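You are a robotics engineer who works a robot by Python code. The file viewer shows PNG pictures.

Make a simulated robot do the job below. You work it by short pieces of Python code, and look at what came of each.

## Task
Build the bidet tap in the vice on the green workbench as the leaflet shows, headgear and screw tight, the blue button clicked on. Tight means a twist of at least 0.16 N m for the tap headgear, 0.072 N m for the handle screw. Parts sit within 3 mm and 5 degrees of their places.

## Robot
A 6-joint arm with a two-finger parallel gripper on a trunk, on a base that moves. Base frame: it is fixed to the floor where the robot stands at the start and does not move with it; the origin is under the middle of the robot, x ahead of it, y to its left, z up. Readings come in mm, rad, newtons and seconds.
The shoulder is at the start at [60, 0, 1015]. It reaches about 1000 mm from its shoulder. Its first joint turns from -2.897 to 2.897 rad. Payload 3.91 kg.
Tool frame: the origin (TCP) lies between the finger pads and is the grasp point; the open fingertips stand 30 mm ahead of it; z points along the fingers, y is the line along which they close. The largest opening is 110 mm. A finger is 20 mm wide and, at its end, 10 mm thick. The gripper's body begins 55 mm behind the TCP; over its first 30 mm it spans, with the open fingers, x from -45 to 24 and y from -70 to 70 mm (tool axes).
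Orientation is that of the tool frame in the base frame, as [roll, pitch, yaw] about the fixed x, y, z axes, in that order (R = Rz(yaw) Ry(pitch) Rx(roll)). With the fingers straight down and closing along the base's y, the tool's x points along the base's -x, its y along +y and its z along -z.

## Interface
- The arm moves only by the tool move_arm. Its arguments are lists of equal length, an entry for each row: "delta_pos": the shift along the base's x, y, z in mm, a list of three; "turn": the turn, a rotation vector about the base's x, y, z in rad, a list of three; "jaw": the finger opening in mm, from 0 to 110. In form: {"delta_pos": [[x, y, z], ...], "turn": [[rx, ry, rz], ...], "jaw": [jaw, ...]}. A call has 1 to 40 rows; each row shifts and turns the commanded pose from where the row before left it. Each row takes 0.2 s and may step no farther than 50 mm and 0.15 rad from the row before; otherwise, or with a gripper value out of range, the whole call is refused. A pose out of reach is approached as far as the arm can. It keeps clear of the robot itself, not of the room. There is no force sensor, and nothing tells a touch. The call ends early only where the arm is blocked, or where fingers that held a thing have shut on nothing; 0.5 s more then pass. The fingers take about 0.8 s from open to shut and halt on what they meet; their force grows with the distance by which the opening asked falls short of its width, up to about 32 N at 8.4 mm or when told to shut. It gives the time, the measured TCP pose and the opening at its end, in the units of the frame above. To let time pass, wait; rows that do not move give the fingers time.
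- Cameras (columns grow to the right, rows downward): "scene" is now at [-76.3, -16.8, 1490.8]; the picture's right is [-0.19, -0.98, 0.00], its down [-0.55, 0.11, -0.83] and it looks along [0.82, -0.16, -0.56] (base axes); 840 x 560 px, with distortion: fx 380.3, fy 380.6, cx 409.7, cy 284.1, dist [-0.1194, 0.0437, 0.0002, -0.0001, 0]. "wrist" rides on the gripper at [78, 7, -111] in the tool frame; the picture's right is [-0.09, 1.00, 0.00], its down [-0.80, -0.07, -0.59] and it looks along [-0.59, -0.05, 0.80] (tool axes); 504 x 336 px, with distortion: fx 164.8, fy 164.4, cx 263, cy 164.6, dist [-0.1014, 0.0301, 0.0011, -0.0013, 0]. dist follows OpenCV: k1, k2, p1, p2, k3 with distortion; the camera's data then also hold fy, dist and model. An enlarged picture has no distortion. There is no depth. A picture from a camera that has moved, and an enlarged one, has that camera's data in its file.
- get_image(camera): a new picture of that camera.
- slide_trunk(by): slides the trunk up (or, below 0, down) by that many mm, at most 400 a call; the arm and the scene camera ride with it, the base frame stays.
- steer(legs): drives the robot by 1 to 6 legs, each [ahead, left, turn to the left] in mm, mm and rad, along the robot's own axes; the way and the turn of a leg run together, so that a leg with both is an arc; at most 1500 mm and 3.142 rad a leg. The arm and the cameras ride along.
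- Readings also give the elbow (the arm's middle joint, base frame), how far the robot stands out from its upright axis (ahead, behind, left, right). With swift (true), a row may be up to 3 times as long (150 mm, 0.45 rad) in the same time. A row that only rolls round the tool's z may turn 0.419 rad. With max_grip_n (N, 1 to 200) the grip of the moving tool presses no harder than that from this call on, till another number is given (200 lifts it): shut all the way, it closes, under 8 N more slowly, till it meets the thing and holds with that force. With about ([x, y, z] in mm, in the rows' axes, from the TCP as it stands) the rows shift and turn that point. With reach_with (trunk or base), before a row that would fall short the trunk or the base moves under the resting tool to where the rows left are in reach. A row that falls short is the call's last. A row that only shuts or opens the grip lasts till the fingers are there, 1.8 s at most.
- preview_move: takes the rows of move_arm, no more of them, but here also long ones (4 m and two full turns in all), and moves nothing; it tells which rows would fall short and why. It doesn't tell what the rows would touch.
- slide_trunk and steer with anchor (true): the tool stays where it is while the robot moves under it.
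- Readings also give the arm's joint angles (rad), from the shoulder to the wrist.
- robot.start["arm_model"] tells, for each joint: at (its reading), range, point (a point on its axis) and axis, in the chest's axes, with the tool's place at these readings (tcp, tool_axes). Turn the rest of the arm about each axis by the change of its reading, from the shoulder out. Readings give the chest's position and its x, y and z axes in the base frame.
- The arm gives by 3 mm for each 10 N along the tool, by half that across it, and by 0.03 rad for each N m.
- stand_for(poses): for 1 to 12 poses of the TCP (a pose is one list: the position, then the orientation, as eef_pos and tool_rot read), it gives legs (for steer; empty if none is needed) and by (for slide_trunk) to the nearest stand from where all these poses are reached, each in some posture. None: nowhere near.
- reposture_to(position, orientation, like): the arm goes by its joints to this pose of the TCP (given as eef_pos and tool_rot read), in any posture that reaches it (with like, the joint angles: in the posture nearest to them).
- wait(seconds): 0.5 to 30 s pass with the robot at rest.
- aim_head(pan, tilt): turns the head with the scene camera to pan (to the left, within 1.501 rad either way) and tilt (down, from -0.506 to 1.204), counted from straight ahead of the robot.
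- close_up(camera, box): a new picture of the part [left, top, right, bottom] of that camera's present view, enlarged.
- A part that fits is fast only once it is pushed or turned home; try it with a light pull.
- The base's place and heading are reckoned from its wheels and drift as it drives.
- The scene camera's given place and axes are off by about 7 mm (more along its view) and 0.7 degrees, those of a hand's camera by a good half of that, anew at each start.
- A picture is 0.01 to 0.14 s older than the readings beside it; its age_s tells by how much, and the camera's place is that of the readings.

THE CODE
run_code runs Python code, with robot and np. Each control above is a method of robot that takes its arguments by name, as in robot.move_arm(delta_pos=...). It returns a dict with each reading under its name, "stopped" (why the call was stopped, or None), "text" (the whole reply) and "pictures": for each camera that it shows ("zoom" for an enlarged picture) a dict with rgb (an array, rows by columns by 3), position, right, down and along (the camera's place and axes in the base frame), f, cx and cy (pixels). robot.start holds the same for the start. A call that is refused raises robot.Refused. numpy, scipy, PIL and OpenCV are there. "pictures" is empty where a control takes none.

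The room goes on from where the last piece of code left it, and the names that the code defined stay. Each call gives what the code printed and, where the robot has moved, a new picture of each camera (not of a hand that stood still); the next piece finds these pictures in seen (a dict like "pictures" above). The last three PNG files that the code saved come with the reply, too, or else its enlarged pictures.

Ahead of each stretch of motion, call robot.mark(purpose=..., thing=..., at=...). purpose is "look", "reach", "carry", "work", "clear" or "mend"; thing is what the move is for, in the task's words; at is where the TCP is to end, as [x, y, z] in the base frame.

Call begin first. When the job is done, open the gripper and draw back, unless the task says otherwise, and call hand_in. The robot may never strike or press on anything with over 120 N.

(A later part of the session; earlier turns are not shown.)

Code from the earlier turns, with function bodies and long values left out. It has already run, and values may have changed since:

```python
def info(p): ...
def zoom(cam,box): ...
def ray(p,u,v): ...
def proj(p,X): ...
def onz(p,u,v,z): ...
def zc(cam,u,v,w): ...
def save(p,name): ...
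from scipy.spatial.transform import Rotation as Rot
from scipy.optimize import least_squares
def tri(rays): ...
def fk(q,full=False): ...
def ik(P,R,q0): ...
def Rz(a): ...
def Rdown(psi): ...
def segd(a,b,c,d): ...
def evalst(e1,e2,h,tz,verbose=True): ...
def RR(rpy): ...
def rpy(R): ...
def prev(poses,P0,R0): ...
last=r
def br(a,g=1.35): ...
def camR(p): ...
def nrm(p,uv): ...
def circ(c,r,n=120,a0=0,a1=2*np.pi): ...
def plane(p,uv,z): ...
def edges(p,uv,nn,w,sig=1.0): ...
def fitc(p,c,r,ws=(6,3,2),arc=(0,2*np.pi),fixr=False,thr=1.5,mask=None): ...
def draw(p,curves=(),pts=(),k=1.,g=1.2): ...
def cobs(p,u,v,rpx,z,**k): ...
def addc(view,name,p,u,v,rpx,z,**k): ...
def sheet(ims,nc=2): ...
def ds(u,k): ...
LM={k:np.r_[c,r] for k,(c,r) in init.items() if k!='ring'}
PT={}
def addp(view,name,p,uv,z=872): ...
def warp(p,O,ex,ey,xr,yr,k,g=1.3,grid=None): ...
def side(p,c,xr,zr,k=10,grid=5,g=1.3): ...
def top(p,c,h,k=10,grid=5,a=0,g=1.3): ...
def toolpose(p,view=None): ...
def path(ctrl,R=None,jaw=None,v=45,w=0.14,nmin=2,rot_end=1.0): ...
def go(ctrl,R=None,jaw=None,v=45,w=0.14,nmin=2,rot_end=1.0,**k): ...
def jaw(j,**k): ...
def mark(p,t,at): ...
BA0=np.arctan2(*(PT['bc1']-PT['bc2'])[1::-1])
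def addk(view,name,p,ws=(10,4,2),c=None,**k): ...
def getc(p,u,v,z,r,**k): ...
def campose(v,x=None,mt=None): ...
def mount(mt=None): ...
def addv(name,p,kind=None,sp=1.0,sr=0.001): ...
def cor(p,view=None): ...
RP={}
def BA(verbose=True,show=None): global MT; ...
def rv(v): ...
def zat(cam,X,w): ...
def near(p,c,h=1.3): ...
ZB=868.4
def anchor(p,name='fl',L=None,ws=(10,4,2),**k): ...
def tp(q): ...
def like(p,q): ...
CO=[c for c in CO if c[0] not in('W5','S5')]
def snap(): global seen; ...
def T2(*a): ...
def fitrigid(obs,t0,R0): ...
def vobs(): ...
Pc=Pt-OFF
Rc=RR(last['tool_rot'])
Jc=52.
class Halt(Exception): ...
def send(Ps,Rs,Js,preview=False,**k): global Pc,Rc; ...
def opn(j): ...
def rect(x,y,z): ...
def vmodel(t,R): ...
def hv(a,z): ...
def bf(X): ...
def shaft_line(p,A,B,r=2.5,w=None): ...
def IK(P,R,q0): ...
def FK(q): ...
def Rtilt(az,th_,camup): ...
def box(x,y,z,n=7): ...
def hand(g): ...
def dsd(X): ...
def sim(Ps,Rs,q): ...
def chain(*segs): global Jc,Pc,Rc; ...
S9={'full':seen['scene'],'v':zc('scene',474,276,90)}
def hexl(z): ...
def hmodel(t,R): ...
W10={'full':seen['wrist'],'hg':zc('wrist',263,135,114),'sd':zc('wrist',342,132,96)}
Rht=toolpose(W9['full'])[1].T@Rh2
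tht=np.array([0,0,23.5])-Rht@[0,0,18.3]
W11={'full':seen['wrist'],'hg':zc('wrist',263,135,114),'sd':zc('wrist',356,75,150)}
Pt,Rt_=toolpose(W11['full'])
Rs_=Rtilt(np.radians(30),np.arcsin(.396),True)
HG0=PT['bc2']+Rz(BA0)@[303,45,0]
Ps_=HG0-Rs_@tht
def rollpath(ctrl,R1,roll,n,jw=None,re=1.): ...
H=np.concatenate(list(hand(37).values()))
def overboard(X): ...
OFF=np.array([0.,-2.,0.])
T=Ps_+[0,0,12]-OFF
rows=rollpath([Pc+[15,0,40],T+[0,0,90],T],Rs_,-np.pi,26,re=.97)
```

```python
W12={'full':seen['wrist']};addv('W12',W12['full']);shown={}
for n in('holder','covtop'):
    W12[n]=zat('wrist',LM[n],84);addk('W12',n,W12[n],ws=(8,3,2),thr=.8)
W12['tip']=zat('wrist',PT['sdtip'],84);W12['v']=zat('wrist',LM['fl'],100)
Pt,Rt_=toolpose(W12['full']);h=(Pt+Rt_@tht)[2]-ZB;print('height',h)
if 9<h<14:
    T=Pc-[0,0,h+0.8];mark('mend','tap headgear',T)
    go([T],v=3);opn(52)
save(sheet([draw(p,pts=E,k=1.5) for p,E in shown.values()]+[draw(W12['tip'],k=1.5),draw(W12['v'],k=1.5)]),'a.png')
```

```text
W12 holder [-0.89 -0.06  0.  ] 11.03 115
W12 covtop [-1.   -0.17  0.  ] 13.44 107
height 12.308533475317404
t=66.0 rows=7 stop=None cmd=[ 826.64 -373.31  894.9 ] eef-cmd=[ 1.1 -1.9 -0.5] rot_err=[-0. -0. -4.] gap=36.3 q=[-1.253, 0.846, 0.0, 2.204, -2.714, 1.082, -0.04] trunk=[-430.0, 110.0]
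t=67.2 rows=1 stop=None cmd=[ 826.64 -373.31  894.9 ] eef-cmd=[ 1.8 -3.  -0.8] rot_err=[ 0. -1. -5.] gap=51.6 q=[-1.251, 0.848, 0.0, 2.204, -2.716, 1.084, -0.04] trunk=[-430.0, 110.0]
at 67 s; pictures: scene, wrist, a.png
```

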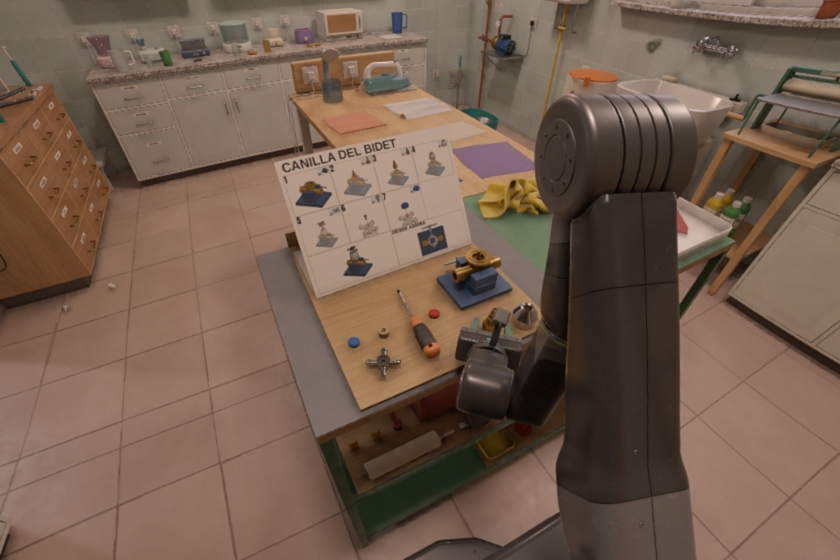

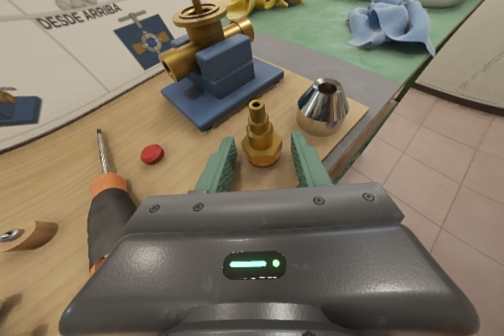

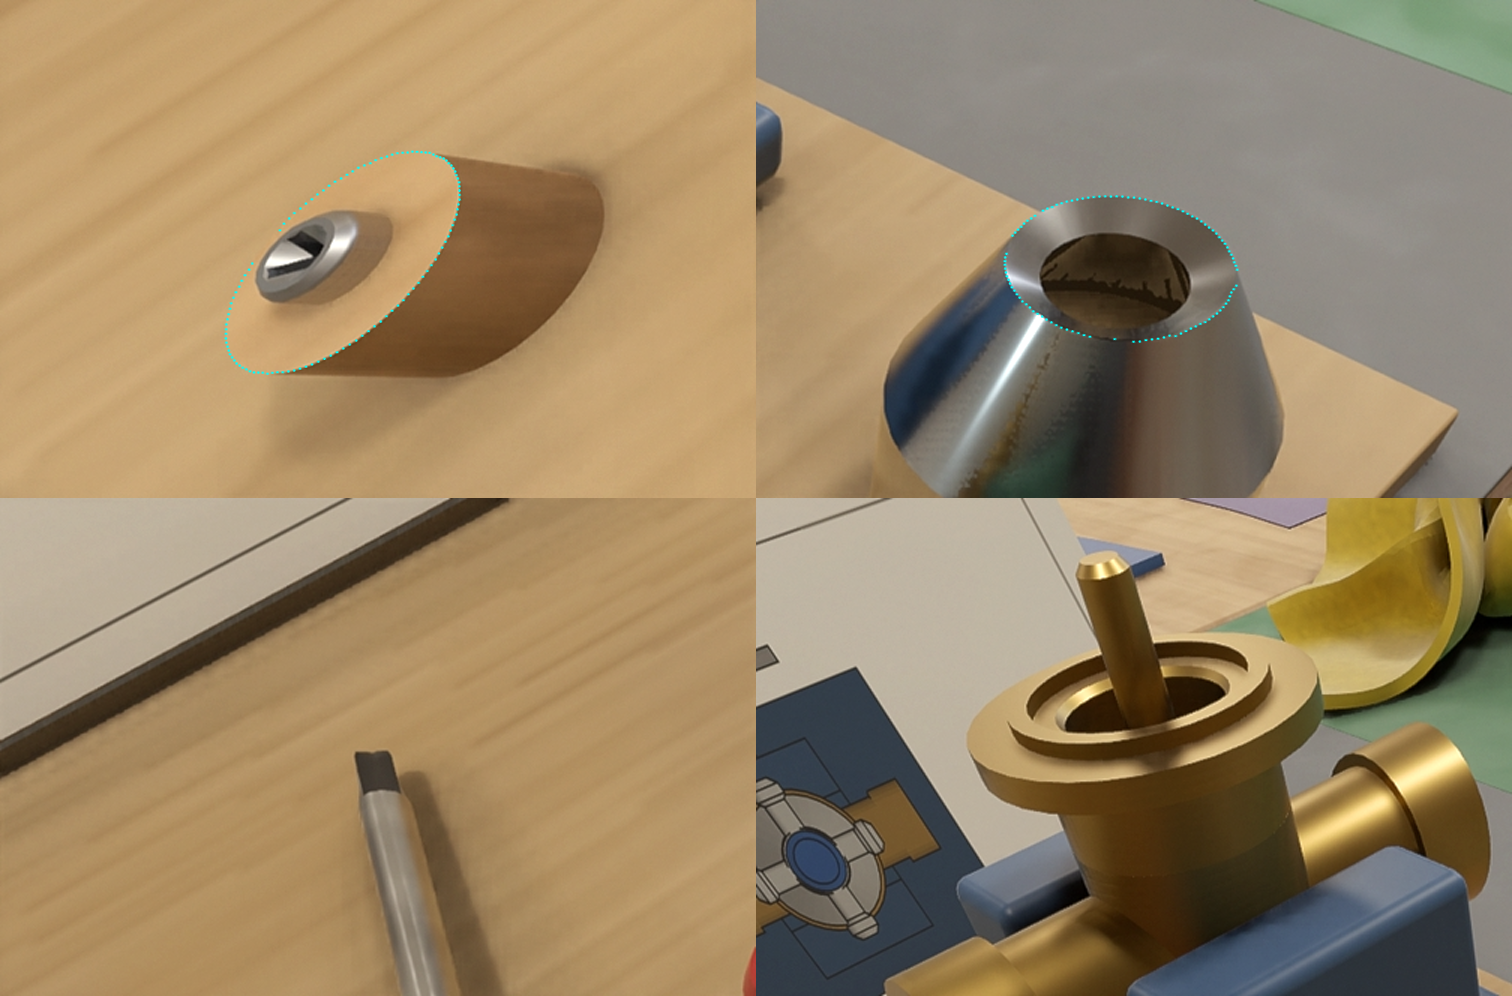

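```python
W13={'full':seen['wrist'],'hg':zc('wrist',263,135,114)};Pt,Rt_=toolpose(W13['full'])
pw=cor(W13['hg']);c0=np.r_[HG0[:2],ZB+64.7]
u,v=proj(pw,plane(cor(W13['hg']),proj(W13['hg'],ray(W13['full'],256,103)[0]+100*ray(W13['full'],256,103)[1]),c0[2]))[0]
c,r,e=fitc(pw,plane(pw,(u,v),c0[2])[0],3.1,ws=(6,3,2));print(c,r,c-c0)
hgc=np.r_[c[:2],ZB]
save(draw(pw,hmodel(hgc,np.eye(3)),k=2.5,g=1.4),'a.png')
def ease(n,r=2.5):
    i=np.arange(n)+.5;d=np.minimum(1,np.minimum(i,n-i)/r);return np.cumsum(d)/d.sum()
u=ease(20);tip0=Pc+Rc[:,2]*23.5;tip1=hgc+[0,0,45]-OFF;th0=np.arcsin(.396)
Rs=[Rtilt(np.radians(30)*(1-np.clip((a-.1)/.45,0,1)),th0+(np.pi/2-th0)*a,True) for a in u]
Ps=[tip0+(tip1-tip0)*min(1,a*3)-R[:,2]*23.5 for a,R in zip(u,Rs)]
rows=(Ps,Rs,[52]*len(u))
print(sim(Ps,Rs,last['joint angles']));print(send(*rows,preview=True))
H=np.concatenate(list(hand(52).values()))
print([(float(dsd(P+H@R.T).min().round(0)),float(overboard(P+H@R.T))) for P,R in zip(rows[0],rows[1])])
```

```text
[ 847.36225519 -364.35389656  933.1       ] 3.1338987242882284 [2.06045521 0.1200349  0.        ]
[[-1.25  0.84  2.2  -2.71  1.05 -0.05  0.  ]
 [-1.25  0.8   2.19 -2.7   0.98 -0.07  0.  ]
 [-1.24  0.75  2.18 -2.68  0.85 -0.11  0.  ]
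 [-1.29  0.7   2.17 -2.5   0.75 -0.2   0.  ]
 [-1.33  0.67  2.14 -2.3   0.66 -0.31  0.  ]
 [-1.37  0.64  2.12 -2.06  0.6  -0.46  0.  ]
 [-1.42  0.62  2.08 -1.79  0.57 -0.64  0.  ]
 [-1.46  0.61  2.03 -1.53  0.56 -0.81  0.  ]
 [-1.49  0.61  1.98 -1.28  0.57 -0.98  0.  ]
 [-1.5   0.61  1.92 -1.05  0.61 -1.13  0.  ]
 [-1.51  0.62  1.86 -0.86  0.65 -1.26  0.  ]
 [-1.49  0.61  1.82 -0.72  0.66 -1.41  0.  ]
 [-1.48  0.61  1.78 -0.58  0.68 -1.55  0.  ]
 [-1.46  0.61  1.73 -0.45  0.71 -1.68  0.  ]
 [-1.43  0.61  1.69 -0.33  0.76 -1.8   0.  ]
 [-1.41  0.62  1.64 -0.23  0.81 -1.9   0.  ]
 [-1.38  0.63  1.6  -0.14  0.86 -1.99  0.  ]
 [-1.36  0.64  1.55 -0.06  0.92 -2.07  0.  ]
 [-1.34  0.65  1.53 -0.01  0.96 -2.12  0.  ]
 [-1.34  0.65  1.52 -0.    0.97 -2.13  0.  ]]
every row is in reach
[(11.0, 6.0), (11.0, 9.0), (12.0, 14.0), (14.0, 19.0), (21.0, 23.0), (30.0, 28.0), (41.0, 33.0), (47.0, 34.0), (54.0, 34.0), (61.0, 34.0), (68.0, 34.0), (74.0, 35.0), (80.0, 35.0), (86.0, 36.0), (91.0, 36.0), (97.0, 37.0), (100.0, 37.0), (100.0, 38.0), (100.0, 38.0), (100.0, 38.0)]
at 67 s; pictures: scene, wrist, a.png
```

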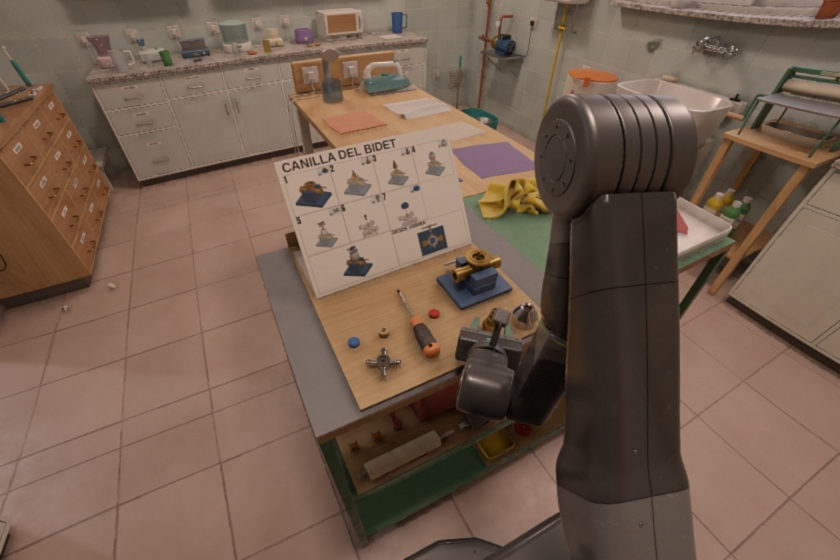

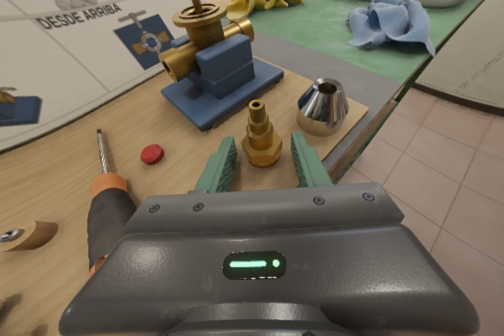

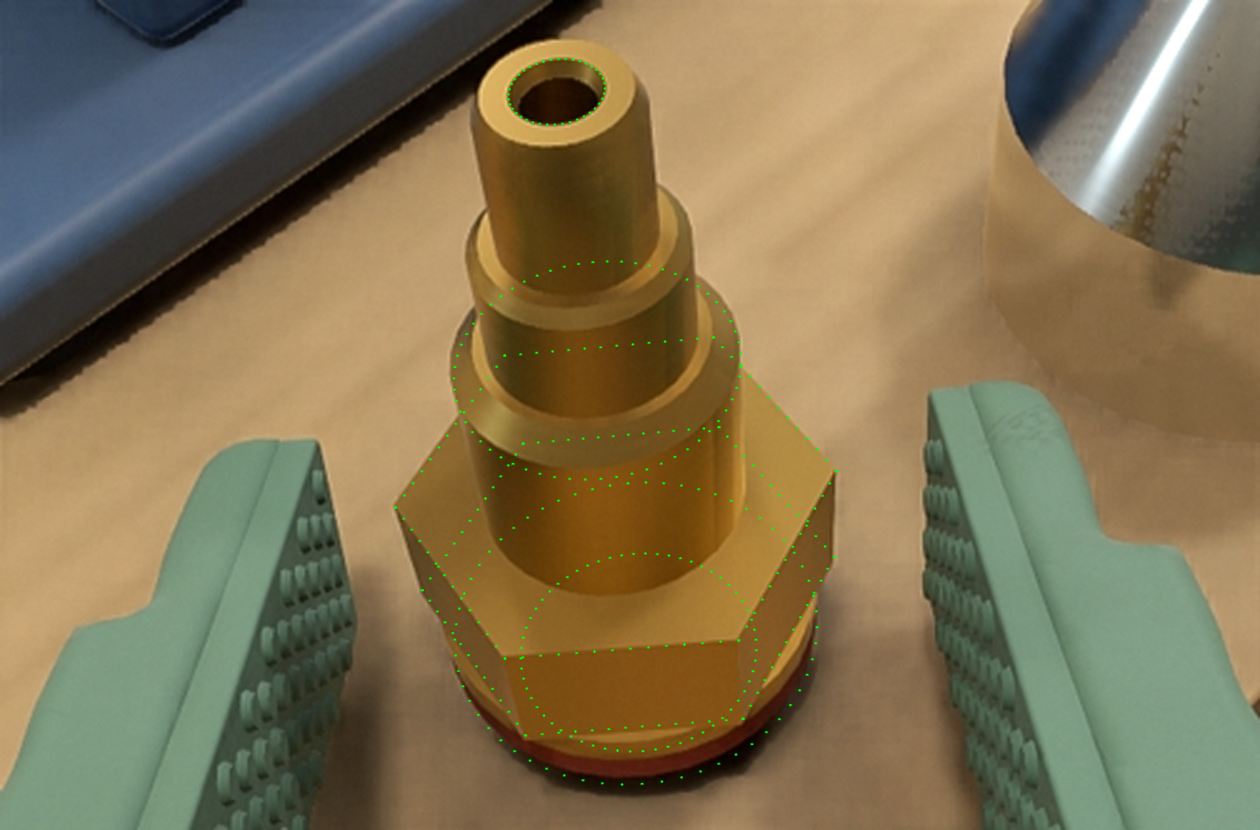

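```python
T=hgc+[0,0,13+30]-OFF
Ps2=list(Ps)+[Ps[-1]]*4;Rs2=list(Rs)+[Rs[-1]]*4
for i,a in enumerate(ease(7)): Ps2[-7+i]=Ps2[-7+i]+(T-Ps[-1])*a
mark('mend','tap headgear',T)
send(Ps2,Rs2,[52]*len(Ps2));
```

```text
t=72.3 rows=24 stop=None cmd=[ 847.36 -362.35  911.4 ] eef-cmd=[ 0.9 -2.8 -0.5] rot_err=[-8. -4.  4.] gap=51.6 q=[-1.335, 0.693, 0.0, 1.543, -0.007, 0.909, -2.129] trunk=[-430.0, 110.0]
at 72 s; pictures: scene, wrist
```

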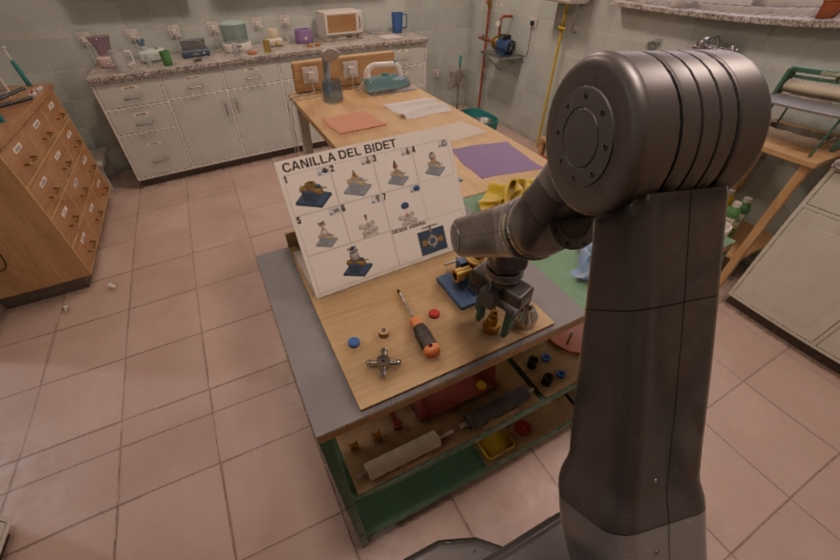

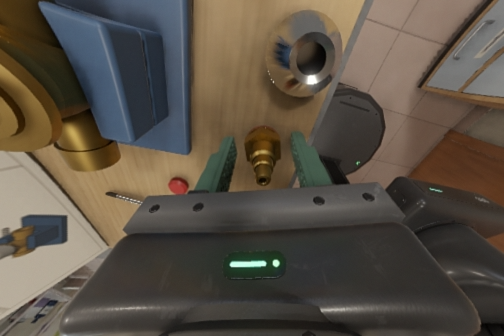

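```python
W14={'full':seen['wrist'],'hg':zc('wrist',263,155,96)};addv('W14',W14['full']);shown={}
W14['c']=zat('wrist',LM['covtop'],84);addk('W14','covtop',W14['c'],ws=(12,3,2))
LM['hg2']=np.r_[hgc[:2],ZB+64.7,3.12];addk('W14','hg2',W14['hg'],ws=(8,3,2))
S14={'full':seen['scene'],'hg':zc('scene',497,320,70),'p':zc('scene',378,348,80)};addv('S14',S14['full'])
addk('S14','holder',S14['p']);addk('S14','hub',S14['p'],ws=(6,3,2));addk('S14','hg2',S14['hg'],ws=(6,3,2))
save(sheet([draw(cor(W14['hg']),hmodel(hgc,np.eye(3)),shown[id(W14['hg'])][1],k=2.5,g=1.6)[:,250:1050],draw(cor(S14['hg']),hmodel(hgc,np.eye(3)),shown[id(S14['hg'])][1],g=1.7)]),'a.png')
```

```text
W14 covtop [0.21 0.19 0.  ] 13.46 120
W14 hg2 [0.21 0.03 0.  ] 2.45 103
S14 holder [ 0.2  -0.08  0.  ] 11.01 120
S14 hub [ 0.16 -0.08  0.  ] 13.0 101
S14 hg2 [-0.67 -0.12  0.  ] 3.09 108
at 72 s; pictures: a.png
```

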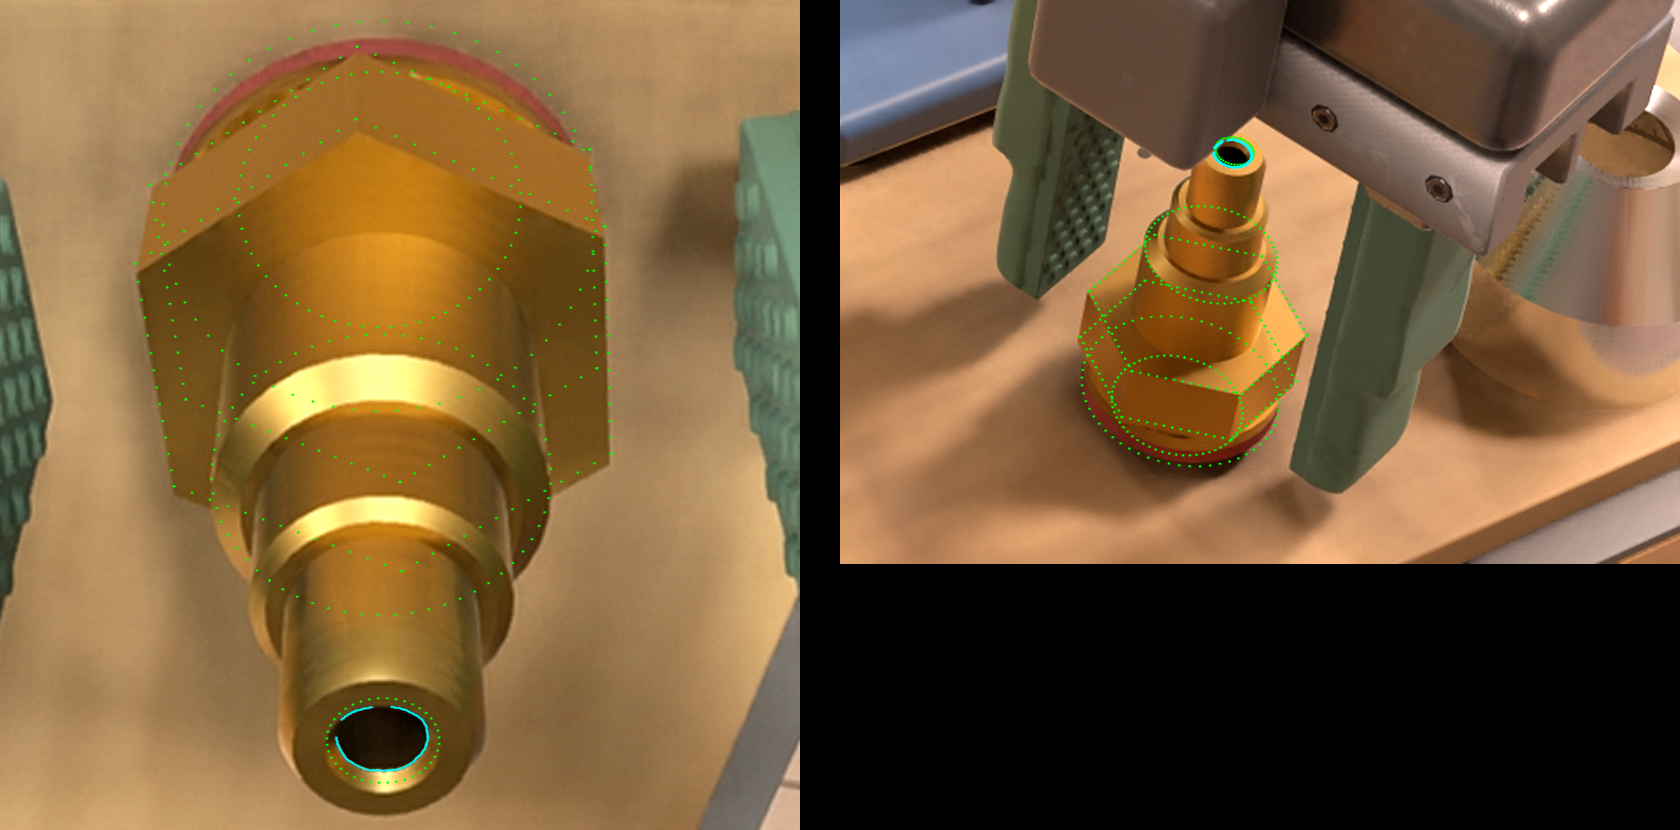

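```python
CO=[c for c in CO if not(c[0]=='W14' and c[1]=='hg2')]
Pt,Rt_=toolpose(W14['full']);print('tool-cmd',Pt-Pc)
for z in(0,18,64.7): print(z,(Rt_.T@(hgc+[0,0,z]-Pt)).round(2))
shown={};addv('S9',S9['full']);LM['fl2']=LM['fl']+[1,0,0,0];RP['fl2']=28.
addk('S9','fl2',S9['v'],ws=(6,3,2));addk('W12','fl2',W12['v'],ws=(6,3,2))
addp('W12','bc1',W12['covtop'],ds([1457.5-756,410.5],1.5))
addp('W12','jt3',W12['v'],ds([1101.5-756,556.5-498],1.5),975.5);addp('S9','jt3',S9['v'],(1308-840,49))
BA(show=['fl','fl2','jt3','W12','W14','S9','covtop','hub','holder','blue','hg2','sdtip'])
```

```text
tool-cmd [ 1.60460567 -2.05776086  0.38949829]
0 [-1.75 -0.35 43.38]
18 [-1.69 -0.23 25.38]
64.7 [ -1.53   0.08 -21.32]
S9 fl2 [0.83 0.07 0.  ] 27.99 119
W12 fl2 [-0.4  -0.26  0.  ] 27.98 105
S1 sdtip [-0.62  0.39]
mount [  75.27    6.92 -108.15] [ 0.1566  0.4939  3.9119  0.0059 -0.0037 -0.0009 -0.318   6.3828  2.487   0.0016  0.0015  0.001   0.6561  9.5292] [0.14 0.17 0.48]
W12 [0.57 0.22 0.09] [-0.3 -0.4 -0.1]
W14 [-0.12 -0.1   0.11] [-0.  0. -0.]
S9 [-0.17 -0.03  0.02] [0.  0.1 0. ]
fl [ 923.17 -258.12  958.82   27.99] [0.42 0.43 0.59 0.02]
covtop [ 917.44 -398.89  911.93   13.49] [0.44 0.43 0.61 0.02]
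blue [ 624.69 -196.11  880.43    9.  ] [0.44 0.47 0.62 0.02]
hub [ 633.04 -275.06  887.19   13.01] [0.43 0.45 0.61 0.02]
holder [ 683.33 -219.25  883.13   11.01] [0.42 0.44 0.61 0.01]
hg2 [ 375.39 -607.52 1469.41   -0.  ] [2.6  2.21 3.5  0.95]
fl2 [ 924.53 -258.11  958.93   28.  ] [0.51 0.53 0.6  0.03]
sdtip [ 789.72 -145.72  874.75]
jt3 [ 924.18 -259.33  975.37]
at 72 s; pictures: none, as the robot has not moved
```

```python
CO=[c for c in CO if c[1]!='hg2']
AX=LM['fl2'][:2].copy();ZF=LM['fl2'][2]
T=Pc+[-1.7,0.2,-0.5];mark('reach','tap headgear',T)
send([T],[Rc],[42])
jaw(0,max_grip_n=20)
if 30<last['finger_gap']<35:
    OFF=np.array([0.3,-2.,0.3])
    T=np.r_[AX,975.4+4+43]-OFF;mark('carry','tap headgear',T-[0,0,22])
    go([np.r_[Pc[:2],1040],np.r_[Pc[:2]*.7+T[:2]*.3,1060],np.r_[T[:2],1065],T],Rdown(np.radians(40)),v=25,rot_end=.8)
```

```text
t=73.1 rows=1 stop=None cmd=[ 845.66 -362.15  910.9 ] eef-cmd=[ 0.4 -2.1  0.7] rot_err=[-10.  -2.   4.] gap=41.7 q=[-1.339, 0.691, 0.0, 1.545, -0.009, 0.909, -2.124] trunk=[-430.0, 110.0]
t=74.4 rows=1 stop=None cmd=[ 845.66 -362.15  910.9 ] eef-cmd=[ 0.8 -1.7  0.3] rot_err=[-6.  3.  3.] gap=31.9 q=[-1.337, 0.693, 0.0, 1.543, -0.002, 0.911, -2.131] trunk=[-430.0, 110.0]
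t=77.6 rows=13 stop=None cmd=[ 924.23 -256.11 1022.1 ] eef-cmd=[ 1.2 -1.9 -1.3] rot_err=[-8. -2.  6.] gap=31.9 q=[-1.321, 0.81, 0.0, 0.958, -0.003, 1.375, -2.848] trunk=[-430.0, 110.0]
at 78 s; pictures: scene, wrist
```

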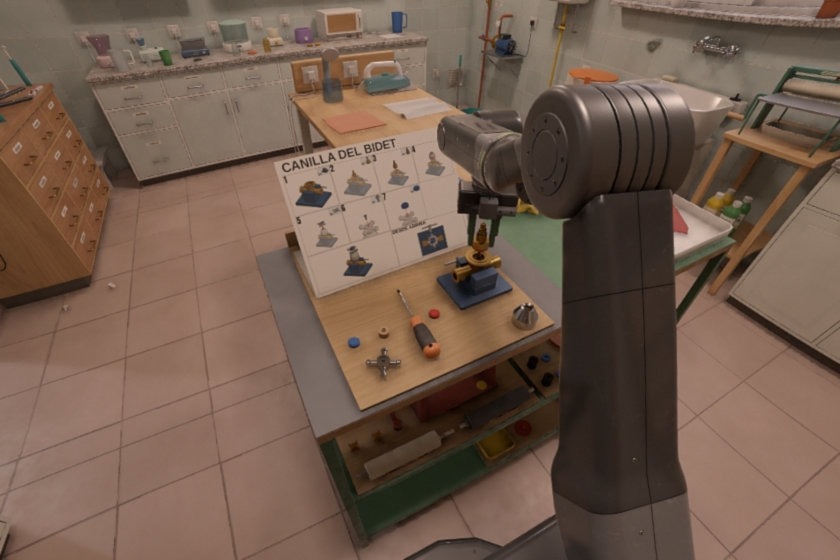

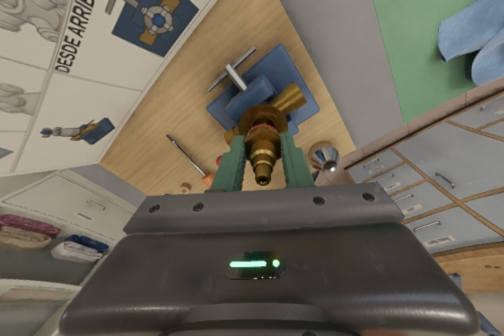

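```python
def hmodel(t,R): return [t+C@R.T for C in(hexl(24.3),circ([0,0,64.7],3.1,40),circ([0,0,6],17,60),circ([0,0,0],11.3,60))]
W15={'full':seen['wrist'],'hg':zc('wrist',263,146,126)};S15={'full':seen['scene'],'hg':zc('scene',480,246,78)}
pw=anchor(W15['hg'],'fl2',ws=(5,3,2));ps=anchor(S15['hg'],'fl2',ws=(5,3,2))
Pt,Rt_=tp(pw);print('tool-cmd',Pt-Pc)
Rht=np.diag([1.,-1,-1]);tht=np.array([0,0,43.])
t_,R_=Pt+Rt_@tht,Rt_@Rht;print('bottom rel flange',t_-LM['fl2'][:3])
save(sheet([draw(pw,hmodel(t_,R_),[pw['e']],k=3,g=1.6)[:,380:1130],draw(ps,hmodel(t_,R_),[ps['e']],g=1.7,k=1.76)[:,380:1130]]),'a.png')
```

```text
anchor shift [0.66 0.9  2.96] r 27.52 n 58
anchor shift [-0.55 -0.13  0.  ] r 27.99 n 102
tool-cmd [ 0.85642921 -1.38232021  2.46392732]
bottom rel flange [ 0.5242839   0.47236948 22.63298968]
at 78 s; pictures: a.png
```

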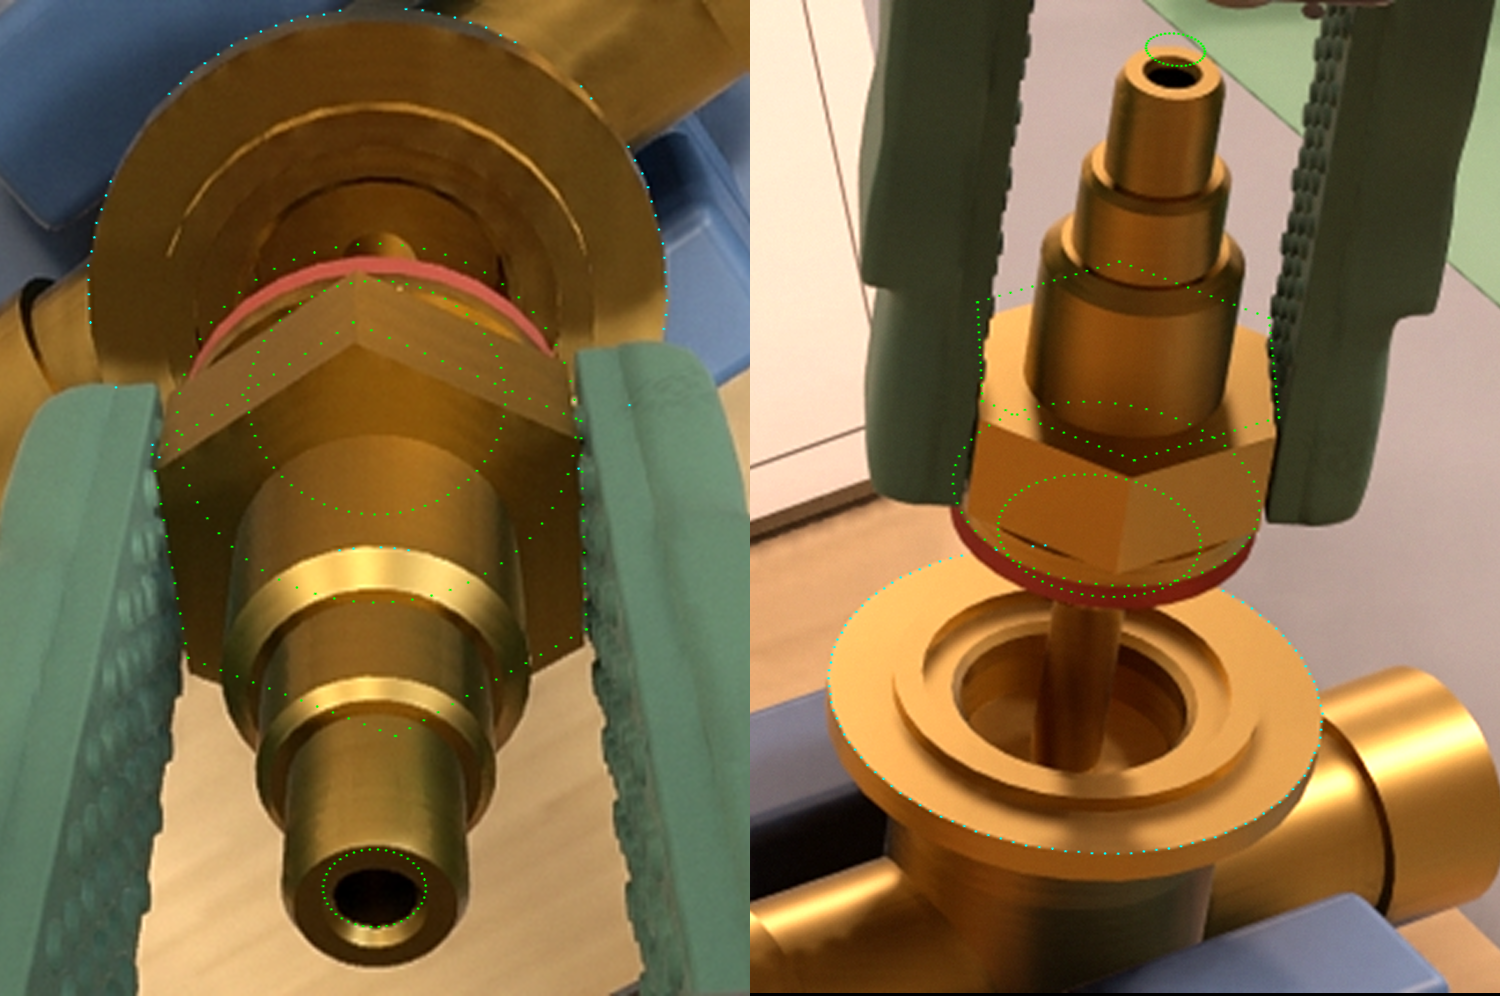

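```python
def fitm(p,c,model,ws=(6,3,2),free_z=False,thr=1.0,mask=None,R=np.eye(3)):
    """model: (dz,r,[(a0,a1) deg from the side facing the camera]); fits the centre"""
    c=np.array(c[:3],float);o=np.array(p['position']);a=np.arctan2(*(o-c)[1::-1]);sc=np.linalg.norm(c-o)/p['f']
    for w in ws:
        E=[];Z=[];RR_=[]
        for dz,r,arcs in model:
            for a0,a1 in arcs:
                n=int((a1-a0)/3);a0,a1=a+np.radians(a0),a+np.radians(a1)
                uv=proj(p,c+circ([0,0,dz],r,n,a0,a1)@R.T);t=proj(p,c+circ([0,0,dz],r,n,a0+.01,a1+.01)@R.T)-uv
                nn=np.c_[t[:,1],-t[:,0]];nn/=np.linalg.norm(nn,axis=1)[:,None]
                e,g,ok=edges(p,uv,nn,w);ok&=g>thr
                if mask is not None: ok&=mask(e)
                E.append(e[ok]);Z+=[dz]*ok.sum();RR_+=[r]*ok.sum()
        E=np.concatenate(E);Z=np.array(Z);RR_=np.array(RR_);D=nrm(p,E)@camR(p).T@R
        def f(x):
            oo=R.T@(o-np.r_[x[:2],x[2] if free_z else c[2]]);Q=oo+D*((Z-oo[2])/D[:,2])[:,None]
            return np.linalg.norm(Q[:,:2],axis=1)-RR_
        s=least_squares(f,c,loss='cauchy',f_scale=sc*max(.5,w/5));c=np.r_[s.x[:2],s.x[2] if free_z else c[2]]
    return c,E[np.abs(s.fun)<1.2*sc]
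FLM=[(0,28,[(70,290)]),(-4,28,[(-70,70)])]
def anc(p,model=FLM,L=None,**k):
    L=np.r_[AX,ZF] if L is None else np.array(L[:3]);q=cor(p);c,e=fitm(q,L,model,**k)
    q['position']=q['position']+L-c;q['e']=e;print('anchor',(L-c).round(2),len(e));return q
pw=anc(W15['hg'],[(0,28,[(70,110),(250,290)]),(-4,28,[(-70,70)])]);ps=anc(S15['hg'],[(0,28,[(-120,120)])])
def T2(a,b,ka=3,kb=1.76,oa=380,ob=380-750):
    X,r=tri([ray(pw,*ds((a[0]+oa,a[1]),ka)),ray(ps,*ds((b[0]+ob,b[1]),kb))]);return X,r
X,r=T2((376,905),(1172,70));Pt,Rt_=tp(pw)
print('top rel',X-np.r_[AX,ZF],r,'bottom rel',X+64.7*Rt_[:,2]-np.r_[AX,ZF],'in tool',Rt_.T@(X-Pt),'tool-cmd',Pt-Pc)
obs=[(pw,hv(a,z),ds((u+380,v),3)) for a,z,u,v in[(0,24.3,357,344),(60,24.3,160,470),(-60,24.3,579,437),(120,24.3,189,671),(-120,24.3,585,643)]]+[(pw,(0,0,64.7),ds((376+380,905),3))]
obs+=[(ps,hv(a,z),ds((u-370,v),1.76)) for a,z,u,v in[(180,24.3,1131,478),(120,24.3,976,423),(-120,24.3,1276,434)]]+[(ps,(0,0,64.7),ds((1172-370,70),1.76))]
t_,R_=fitrigid(obs,t_,R_);print(t_-np.r_[AX,ZF],R_[:,2],Rt_[:,2],Rt_.T@(t_+R_@[0,0,24.3]-Pt))
```

```text
anchor [0.88 1.08 0.  ] 49
anchor [-0.58 -0.15  0.  ] 79
top rel [ 0.20296031  0.35919258 84.99647788] [0.04, 0.04] bottom rel [ 0.15459283  0.14055125 20.29686539] in tool [ -0.78765458   0.01794786 -22.32491532] tool-cmd [ 1.07617828 -1.19401811 -0.49931433]
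res [-0.1 -0.5 -0.6 -0.1  0.3  0.1 -0.   0.1  0.2  0.2 -0.1  0.1  0.   0.2  0.4 -0.3  0.   0.4  0.  -0. ]
[-0.13566054 -0.16569903 20.35715942] [0.00447595 0.00845321 0.99995425] [-0.00074757 -0.00337931 -0.99999401] [-1.05840328  0.02888413 18.01652462]
at 78 s; pictures: none, as the robot has not moved
```

```python
T=Pc+[0,0,-22.8];mark('carry','tap headgear',T)
go([T],v=4)
def hgmeas(z0,show=True,name='a.png'):
    p=zc('scene',479,252,78);q=anc(p,[(0,28,[(-115,115)])],ws=(10,4,2))
    best=None
    for dz in np.arange(-3,3.1,1):
        try: c,r,e=fitc(q,np.r_[AX,ZF+z0+dz+64.7],3.1,ws=(3,2,2),fixr=True)
        except Exception: continue
        if best is None or len(e)>len(best[1]): best=(c,e)
    c,e=best;o=q['position'];d=c-o;s=((AX-o[:2])@d[:2])/(d[:2]@d[:2]);X=o+s*d
    print('bottom height',round(X[2]-ZF-64.7,2),'lateral',np.round(np.cross(d[:2]/np.linalg.norm(d[:2]),X[:2]-AX),2),len(e))
    if show: save(draw(q,[],[q['e'],e],g=1.6,k=1.5),name)
    return X[2]-ZF-64.7,q
h,q=hgmeas(-2)
```

```text
t=79.7 rows=9 stop=None cmd=[ 924.23 -256.11  999.3 ] eef-cmd=[ 0.7 -2.2  3.1] rot_err=[-7. -1.  6.] gap=31.9 q=[-1.319, 0.829, 0.0, 0.986, -0.002, 1.33, -2.848] trunk=[-430.0, 110.0]
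anchor [-0.55 -0.09  0.  ] 68
bottom height 0.02 lateral -0.03 120
at 80 s; pictures: scene, wrist, a.png
```

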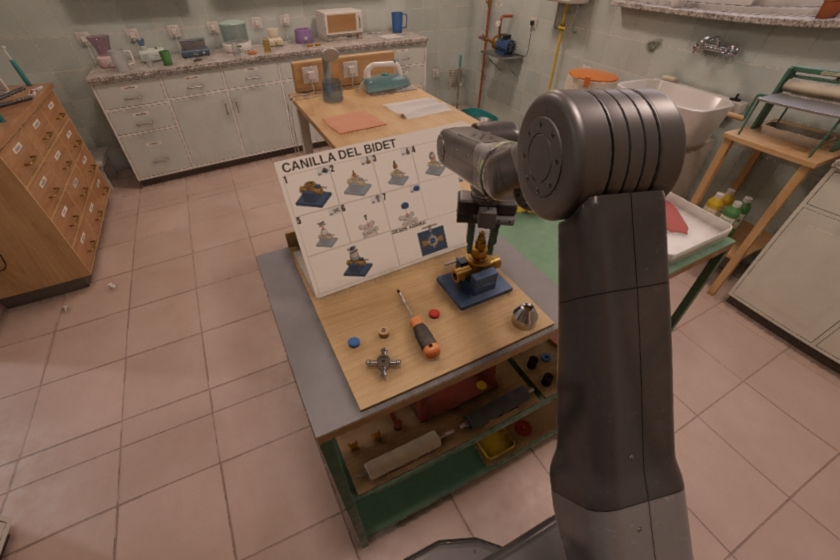

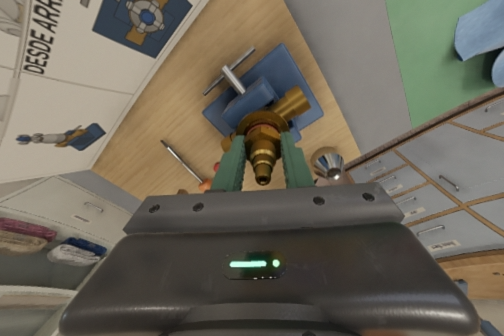

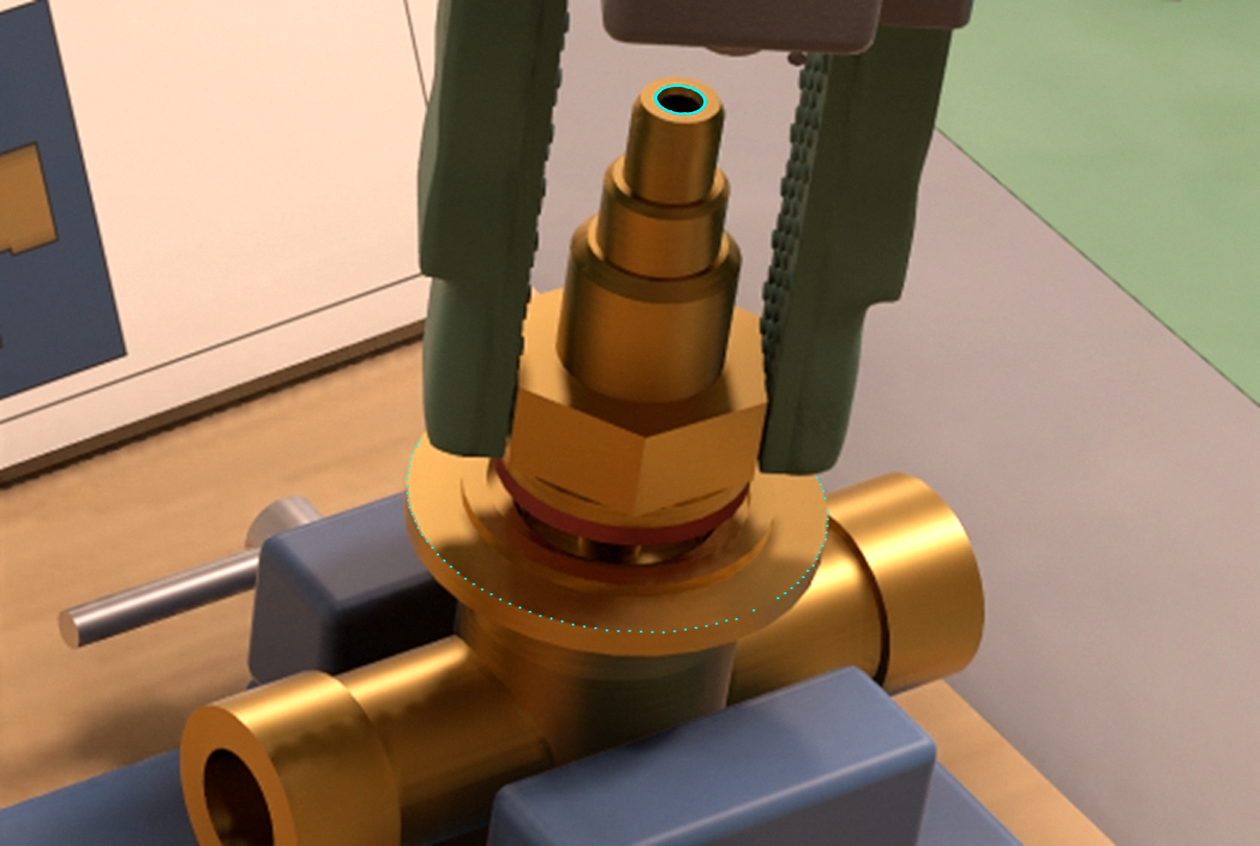

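```python
def turn(deg,dz=0,ecc=(0,0),w=0.3,jw=None,shift=(0,0),**k):
    ang=np.radians(deg);e=np.r_[ecc,0];C=Pc+Rc@e
    n=1
    while np.diff(np.r_[0,ease(n,2)]).max()*abs(ang)>w: n+=1
    u=ease(n,2);Rs=[Rz(ang*a)@Rc for a in u];Ps=[C-R@e+np.r_[shift,dz]*a for a,R in zip(u,Rs)]
    return send(Ps,Rs,[Jc if jw is None else jw]*n,**k)
mark('work','tap headgear',Pc)
CC=(Pc+Rc@[-0.9,0,0])[:2];print(CC)
try: turn(-300,-0.6,(-0.9,0))
except robot.Refused as ex_: print(ex_)
```

```text
[ 923.54223778 -256.68865498]
t=84.2 rows=20 stop=None cmd=[ 923.39 -255.8   998.7 ] eef-cmd=[ 0.6 -1.5  2.1] rot_err=[-1. -2. -2.] gap=31.9 q=[-1.323, 0.827, 0.0, 0.993, -0.003, 1.319, 2.398] trunk=[-430.0, 110.0]
at 84 s; pictures: scene, wrist
```

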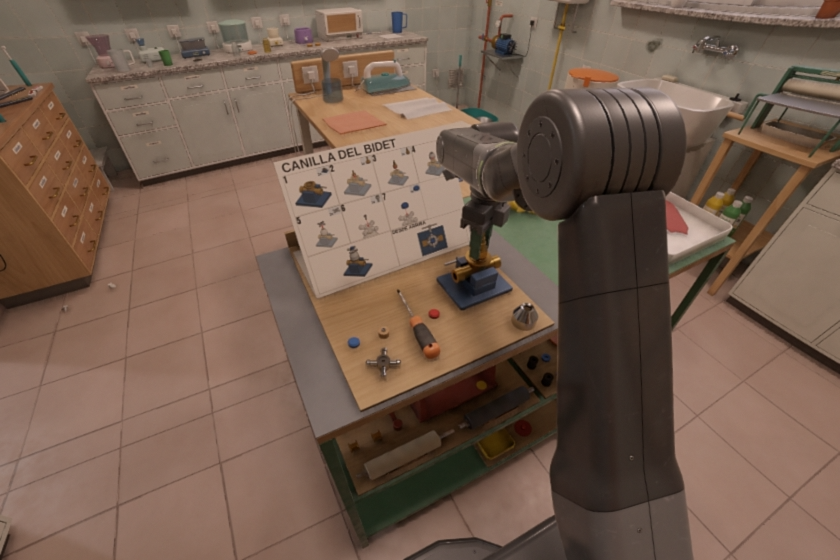

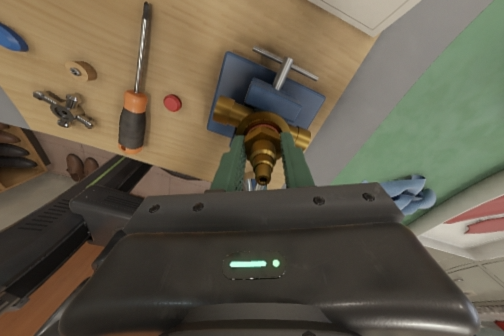

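```python
p=zc('scene',479,252,78);q2=anc(p,[(0,28,[(-115,115)])],ws=(10,4,2))
def washer(q,z0):
    c,e=fitm(q,np.r_[AX,ZF+z0+9],[(0,17,[(-80,80)])],ws=(4,2,2))
    o=q['position'];d=c-o;s=((AX-o[:2])@d[:2])/(d[:2]@d[:2]);X=o+s*d;return X[2]-ZF,e
W16={'full':seen['wrist'],'hg':zc('wrist',263,146,126),'sd':zoom('wrist',[30,0,270,160]),'sd1':zc('wrist',135,120,110),'sd2':zoom('wrist',[70,0,220,100])}
save(np.hstack([side(x,AX,(-30,30),(ZF-28,ZF+32),12,g=2) for x in(q,q2)]),'a.png')
```

```text
anchor [-0.52 -0.15  0.  ] 76
at 84 s; pictures: a.png
```

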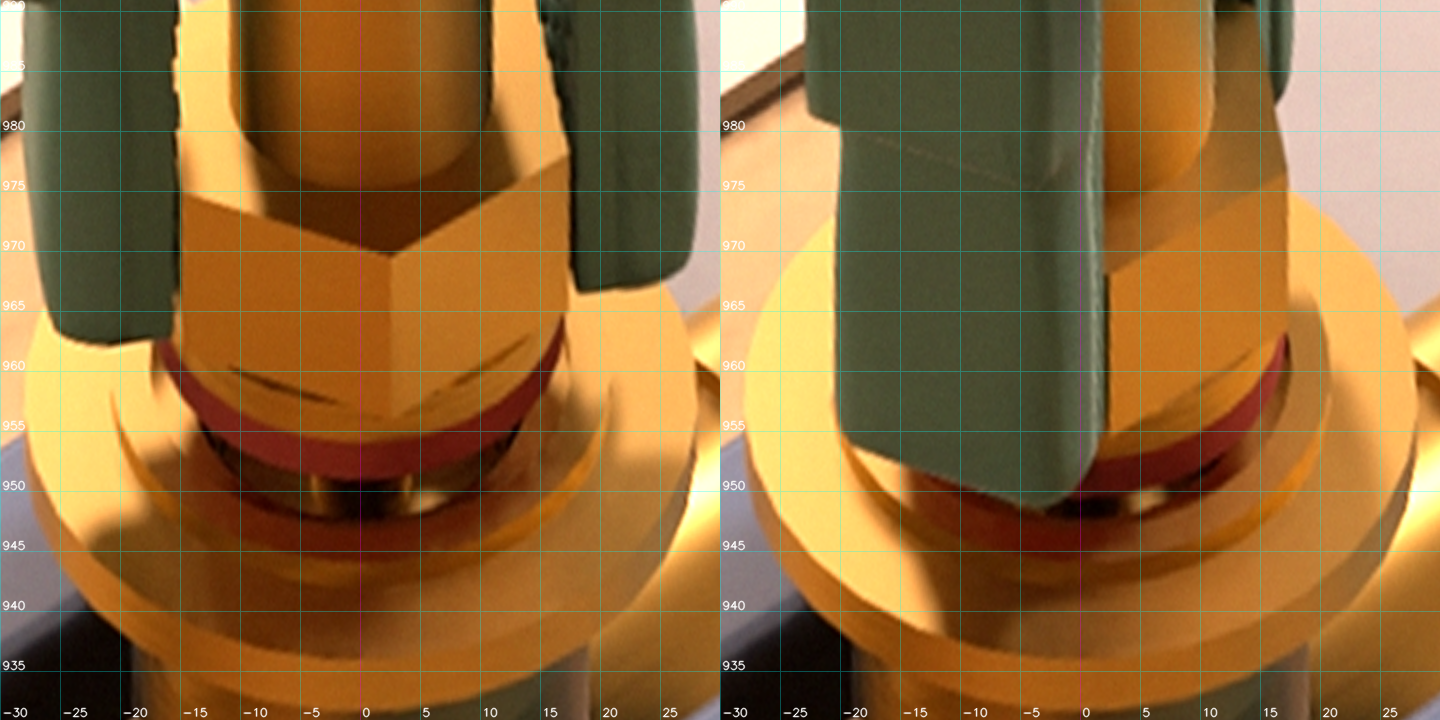

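```python
mark('work','tap headgear',np.r_[CC,Pc[2]])
opn(47)
turn(300,2.0,w=.41,shift=CC-Pc[:2])
h,q=hgmeas(-1.5,False)
jaw(0,max_grip_n=20)
if not 31<last['finger_gap']<33.3: raise Halt('grip')
turn(-300,-1.8,w=.36)
p=zc('scene',479,252,78);q2=anc(p,[(0,28,[(-115,115)])],ws=(10,4,2))
save(np.hstack([side(x,AX,(-30,30),(ZF-28,ZF+32),12,g=2) for x in(q,q2)]),'a.png')
```

```text
t=84.9 rows=1 stop=None cmd=[ 923.39 -255.8   998.7 ] eef-cmd=[ 0.3 -2.2 -0.2] rot_err=[-3. -2. -2.] gap=46.8 q=[-1.323, 0.829, 0.0, 0.993, -0.003, 1.319, 2.398] trunk=[-430.0, 110.0]
t=88.3 rows=15 stop=None cmd=[ 923.54 -256.69 1000.7 ] eef-cmd=[-0.5 -3.1  0.4] rot_err=[ -7. -10.   7.] gap=46.8 q=[-1.323, 0.822, 0.0, 1.0, -0.01, 1.318, -2.845] trunk=[-430.0, 110.0]
anchor [-0.5  -0.13  0.  ] 63
bottom height -1.47 lateral -0.03 120
t=89.7 rows=1 stop=None cmd=[ 923.54 -256.69 1000.7 ] eef-cmd=[-0.1 -2.4 -0.4] rot_err=[-3. -2. -0.] gap=31.8 q=[-1.321, 0.822, 0.0, 0.997, -0.003, 1.321, -2.841] trunk=[-430.0, 110.0]
t=93.5 rows=17 stop=None cmd=[ 923.54 -256.69  998.9 ] eef-cmd=[ 0.9 -3.9 -0.5] rot_err=[-4. -7. -1.] gap=31.8 q=[-1.321, 0.824, 0.0, 0.998, -0.007, 1.318, 2.396] trunk=[-430.0, 110.0]
anchor [-0.54 -0.15  0.  ] 76
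at 93 s; pictures: scene, wrist, a.png
```

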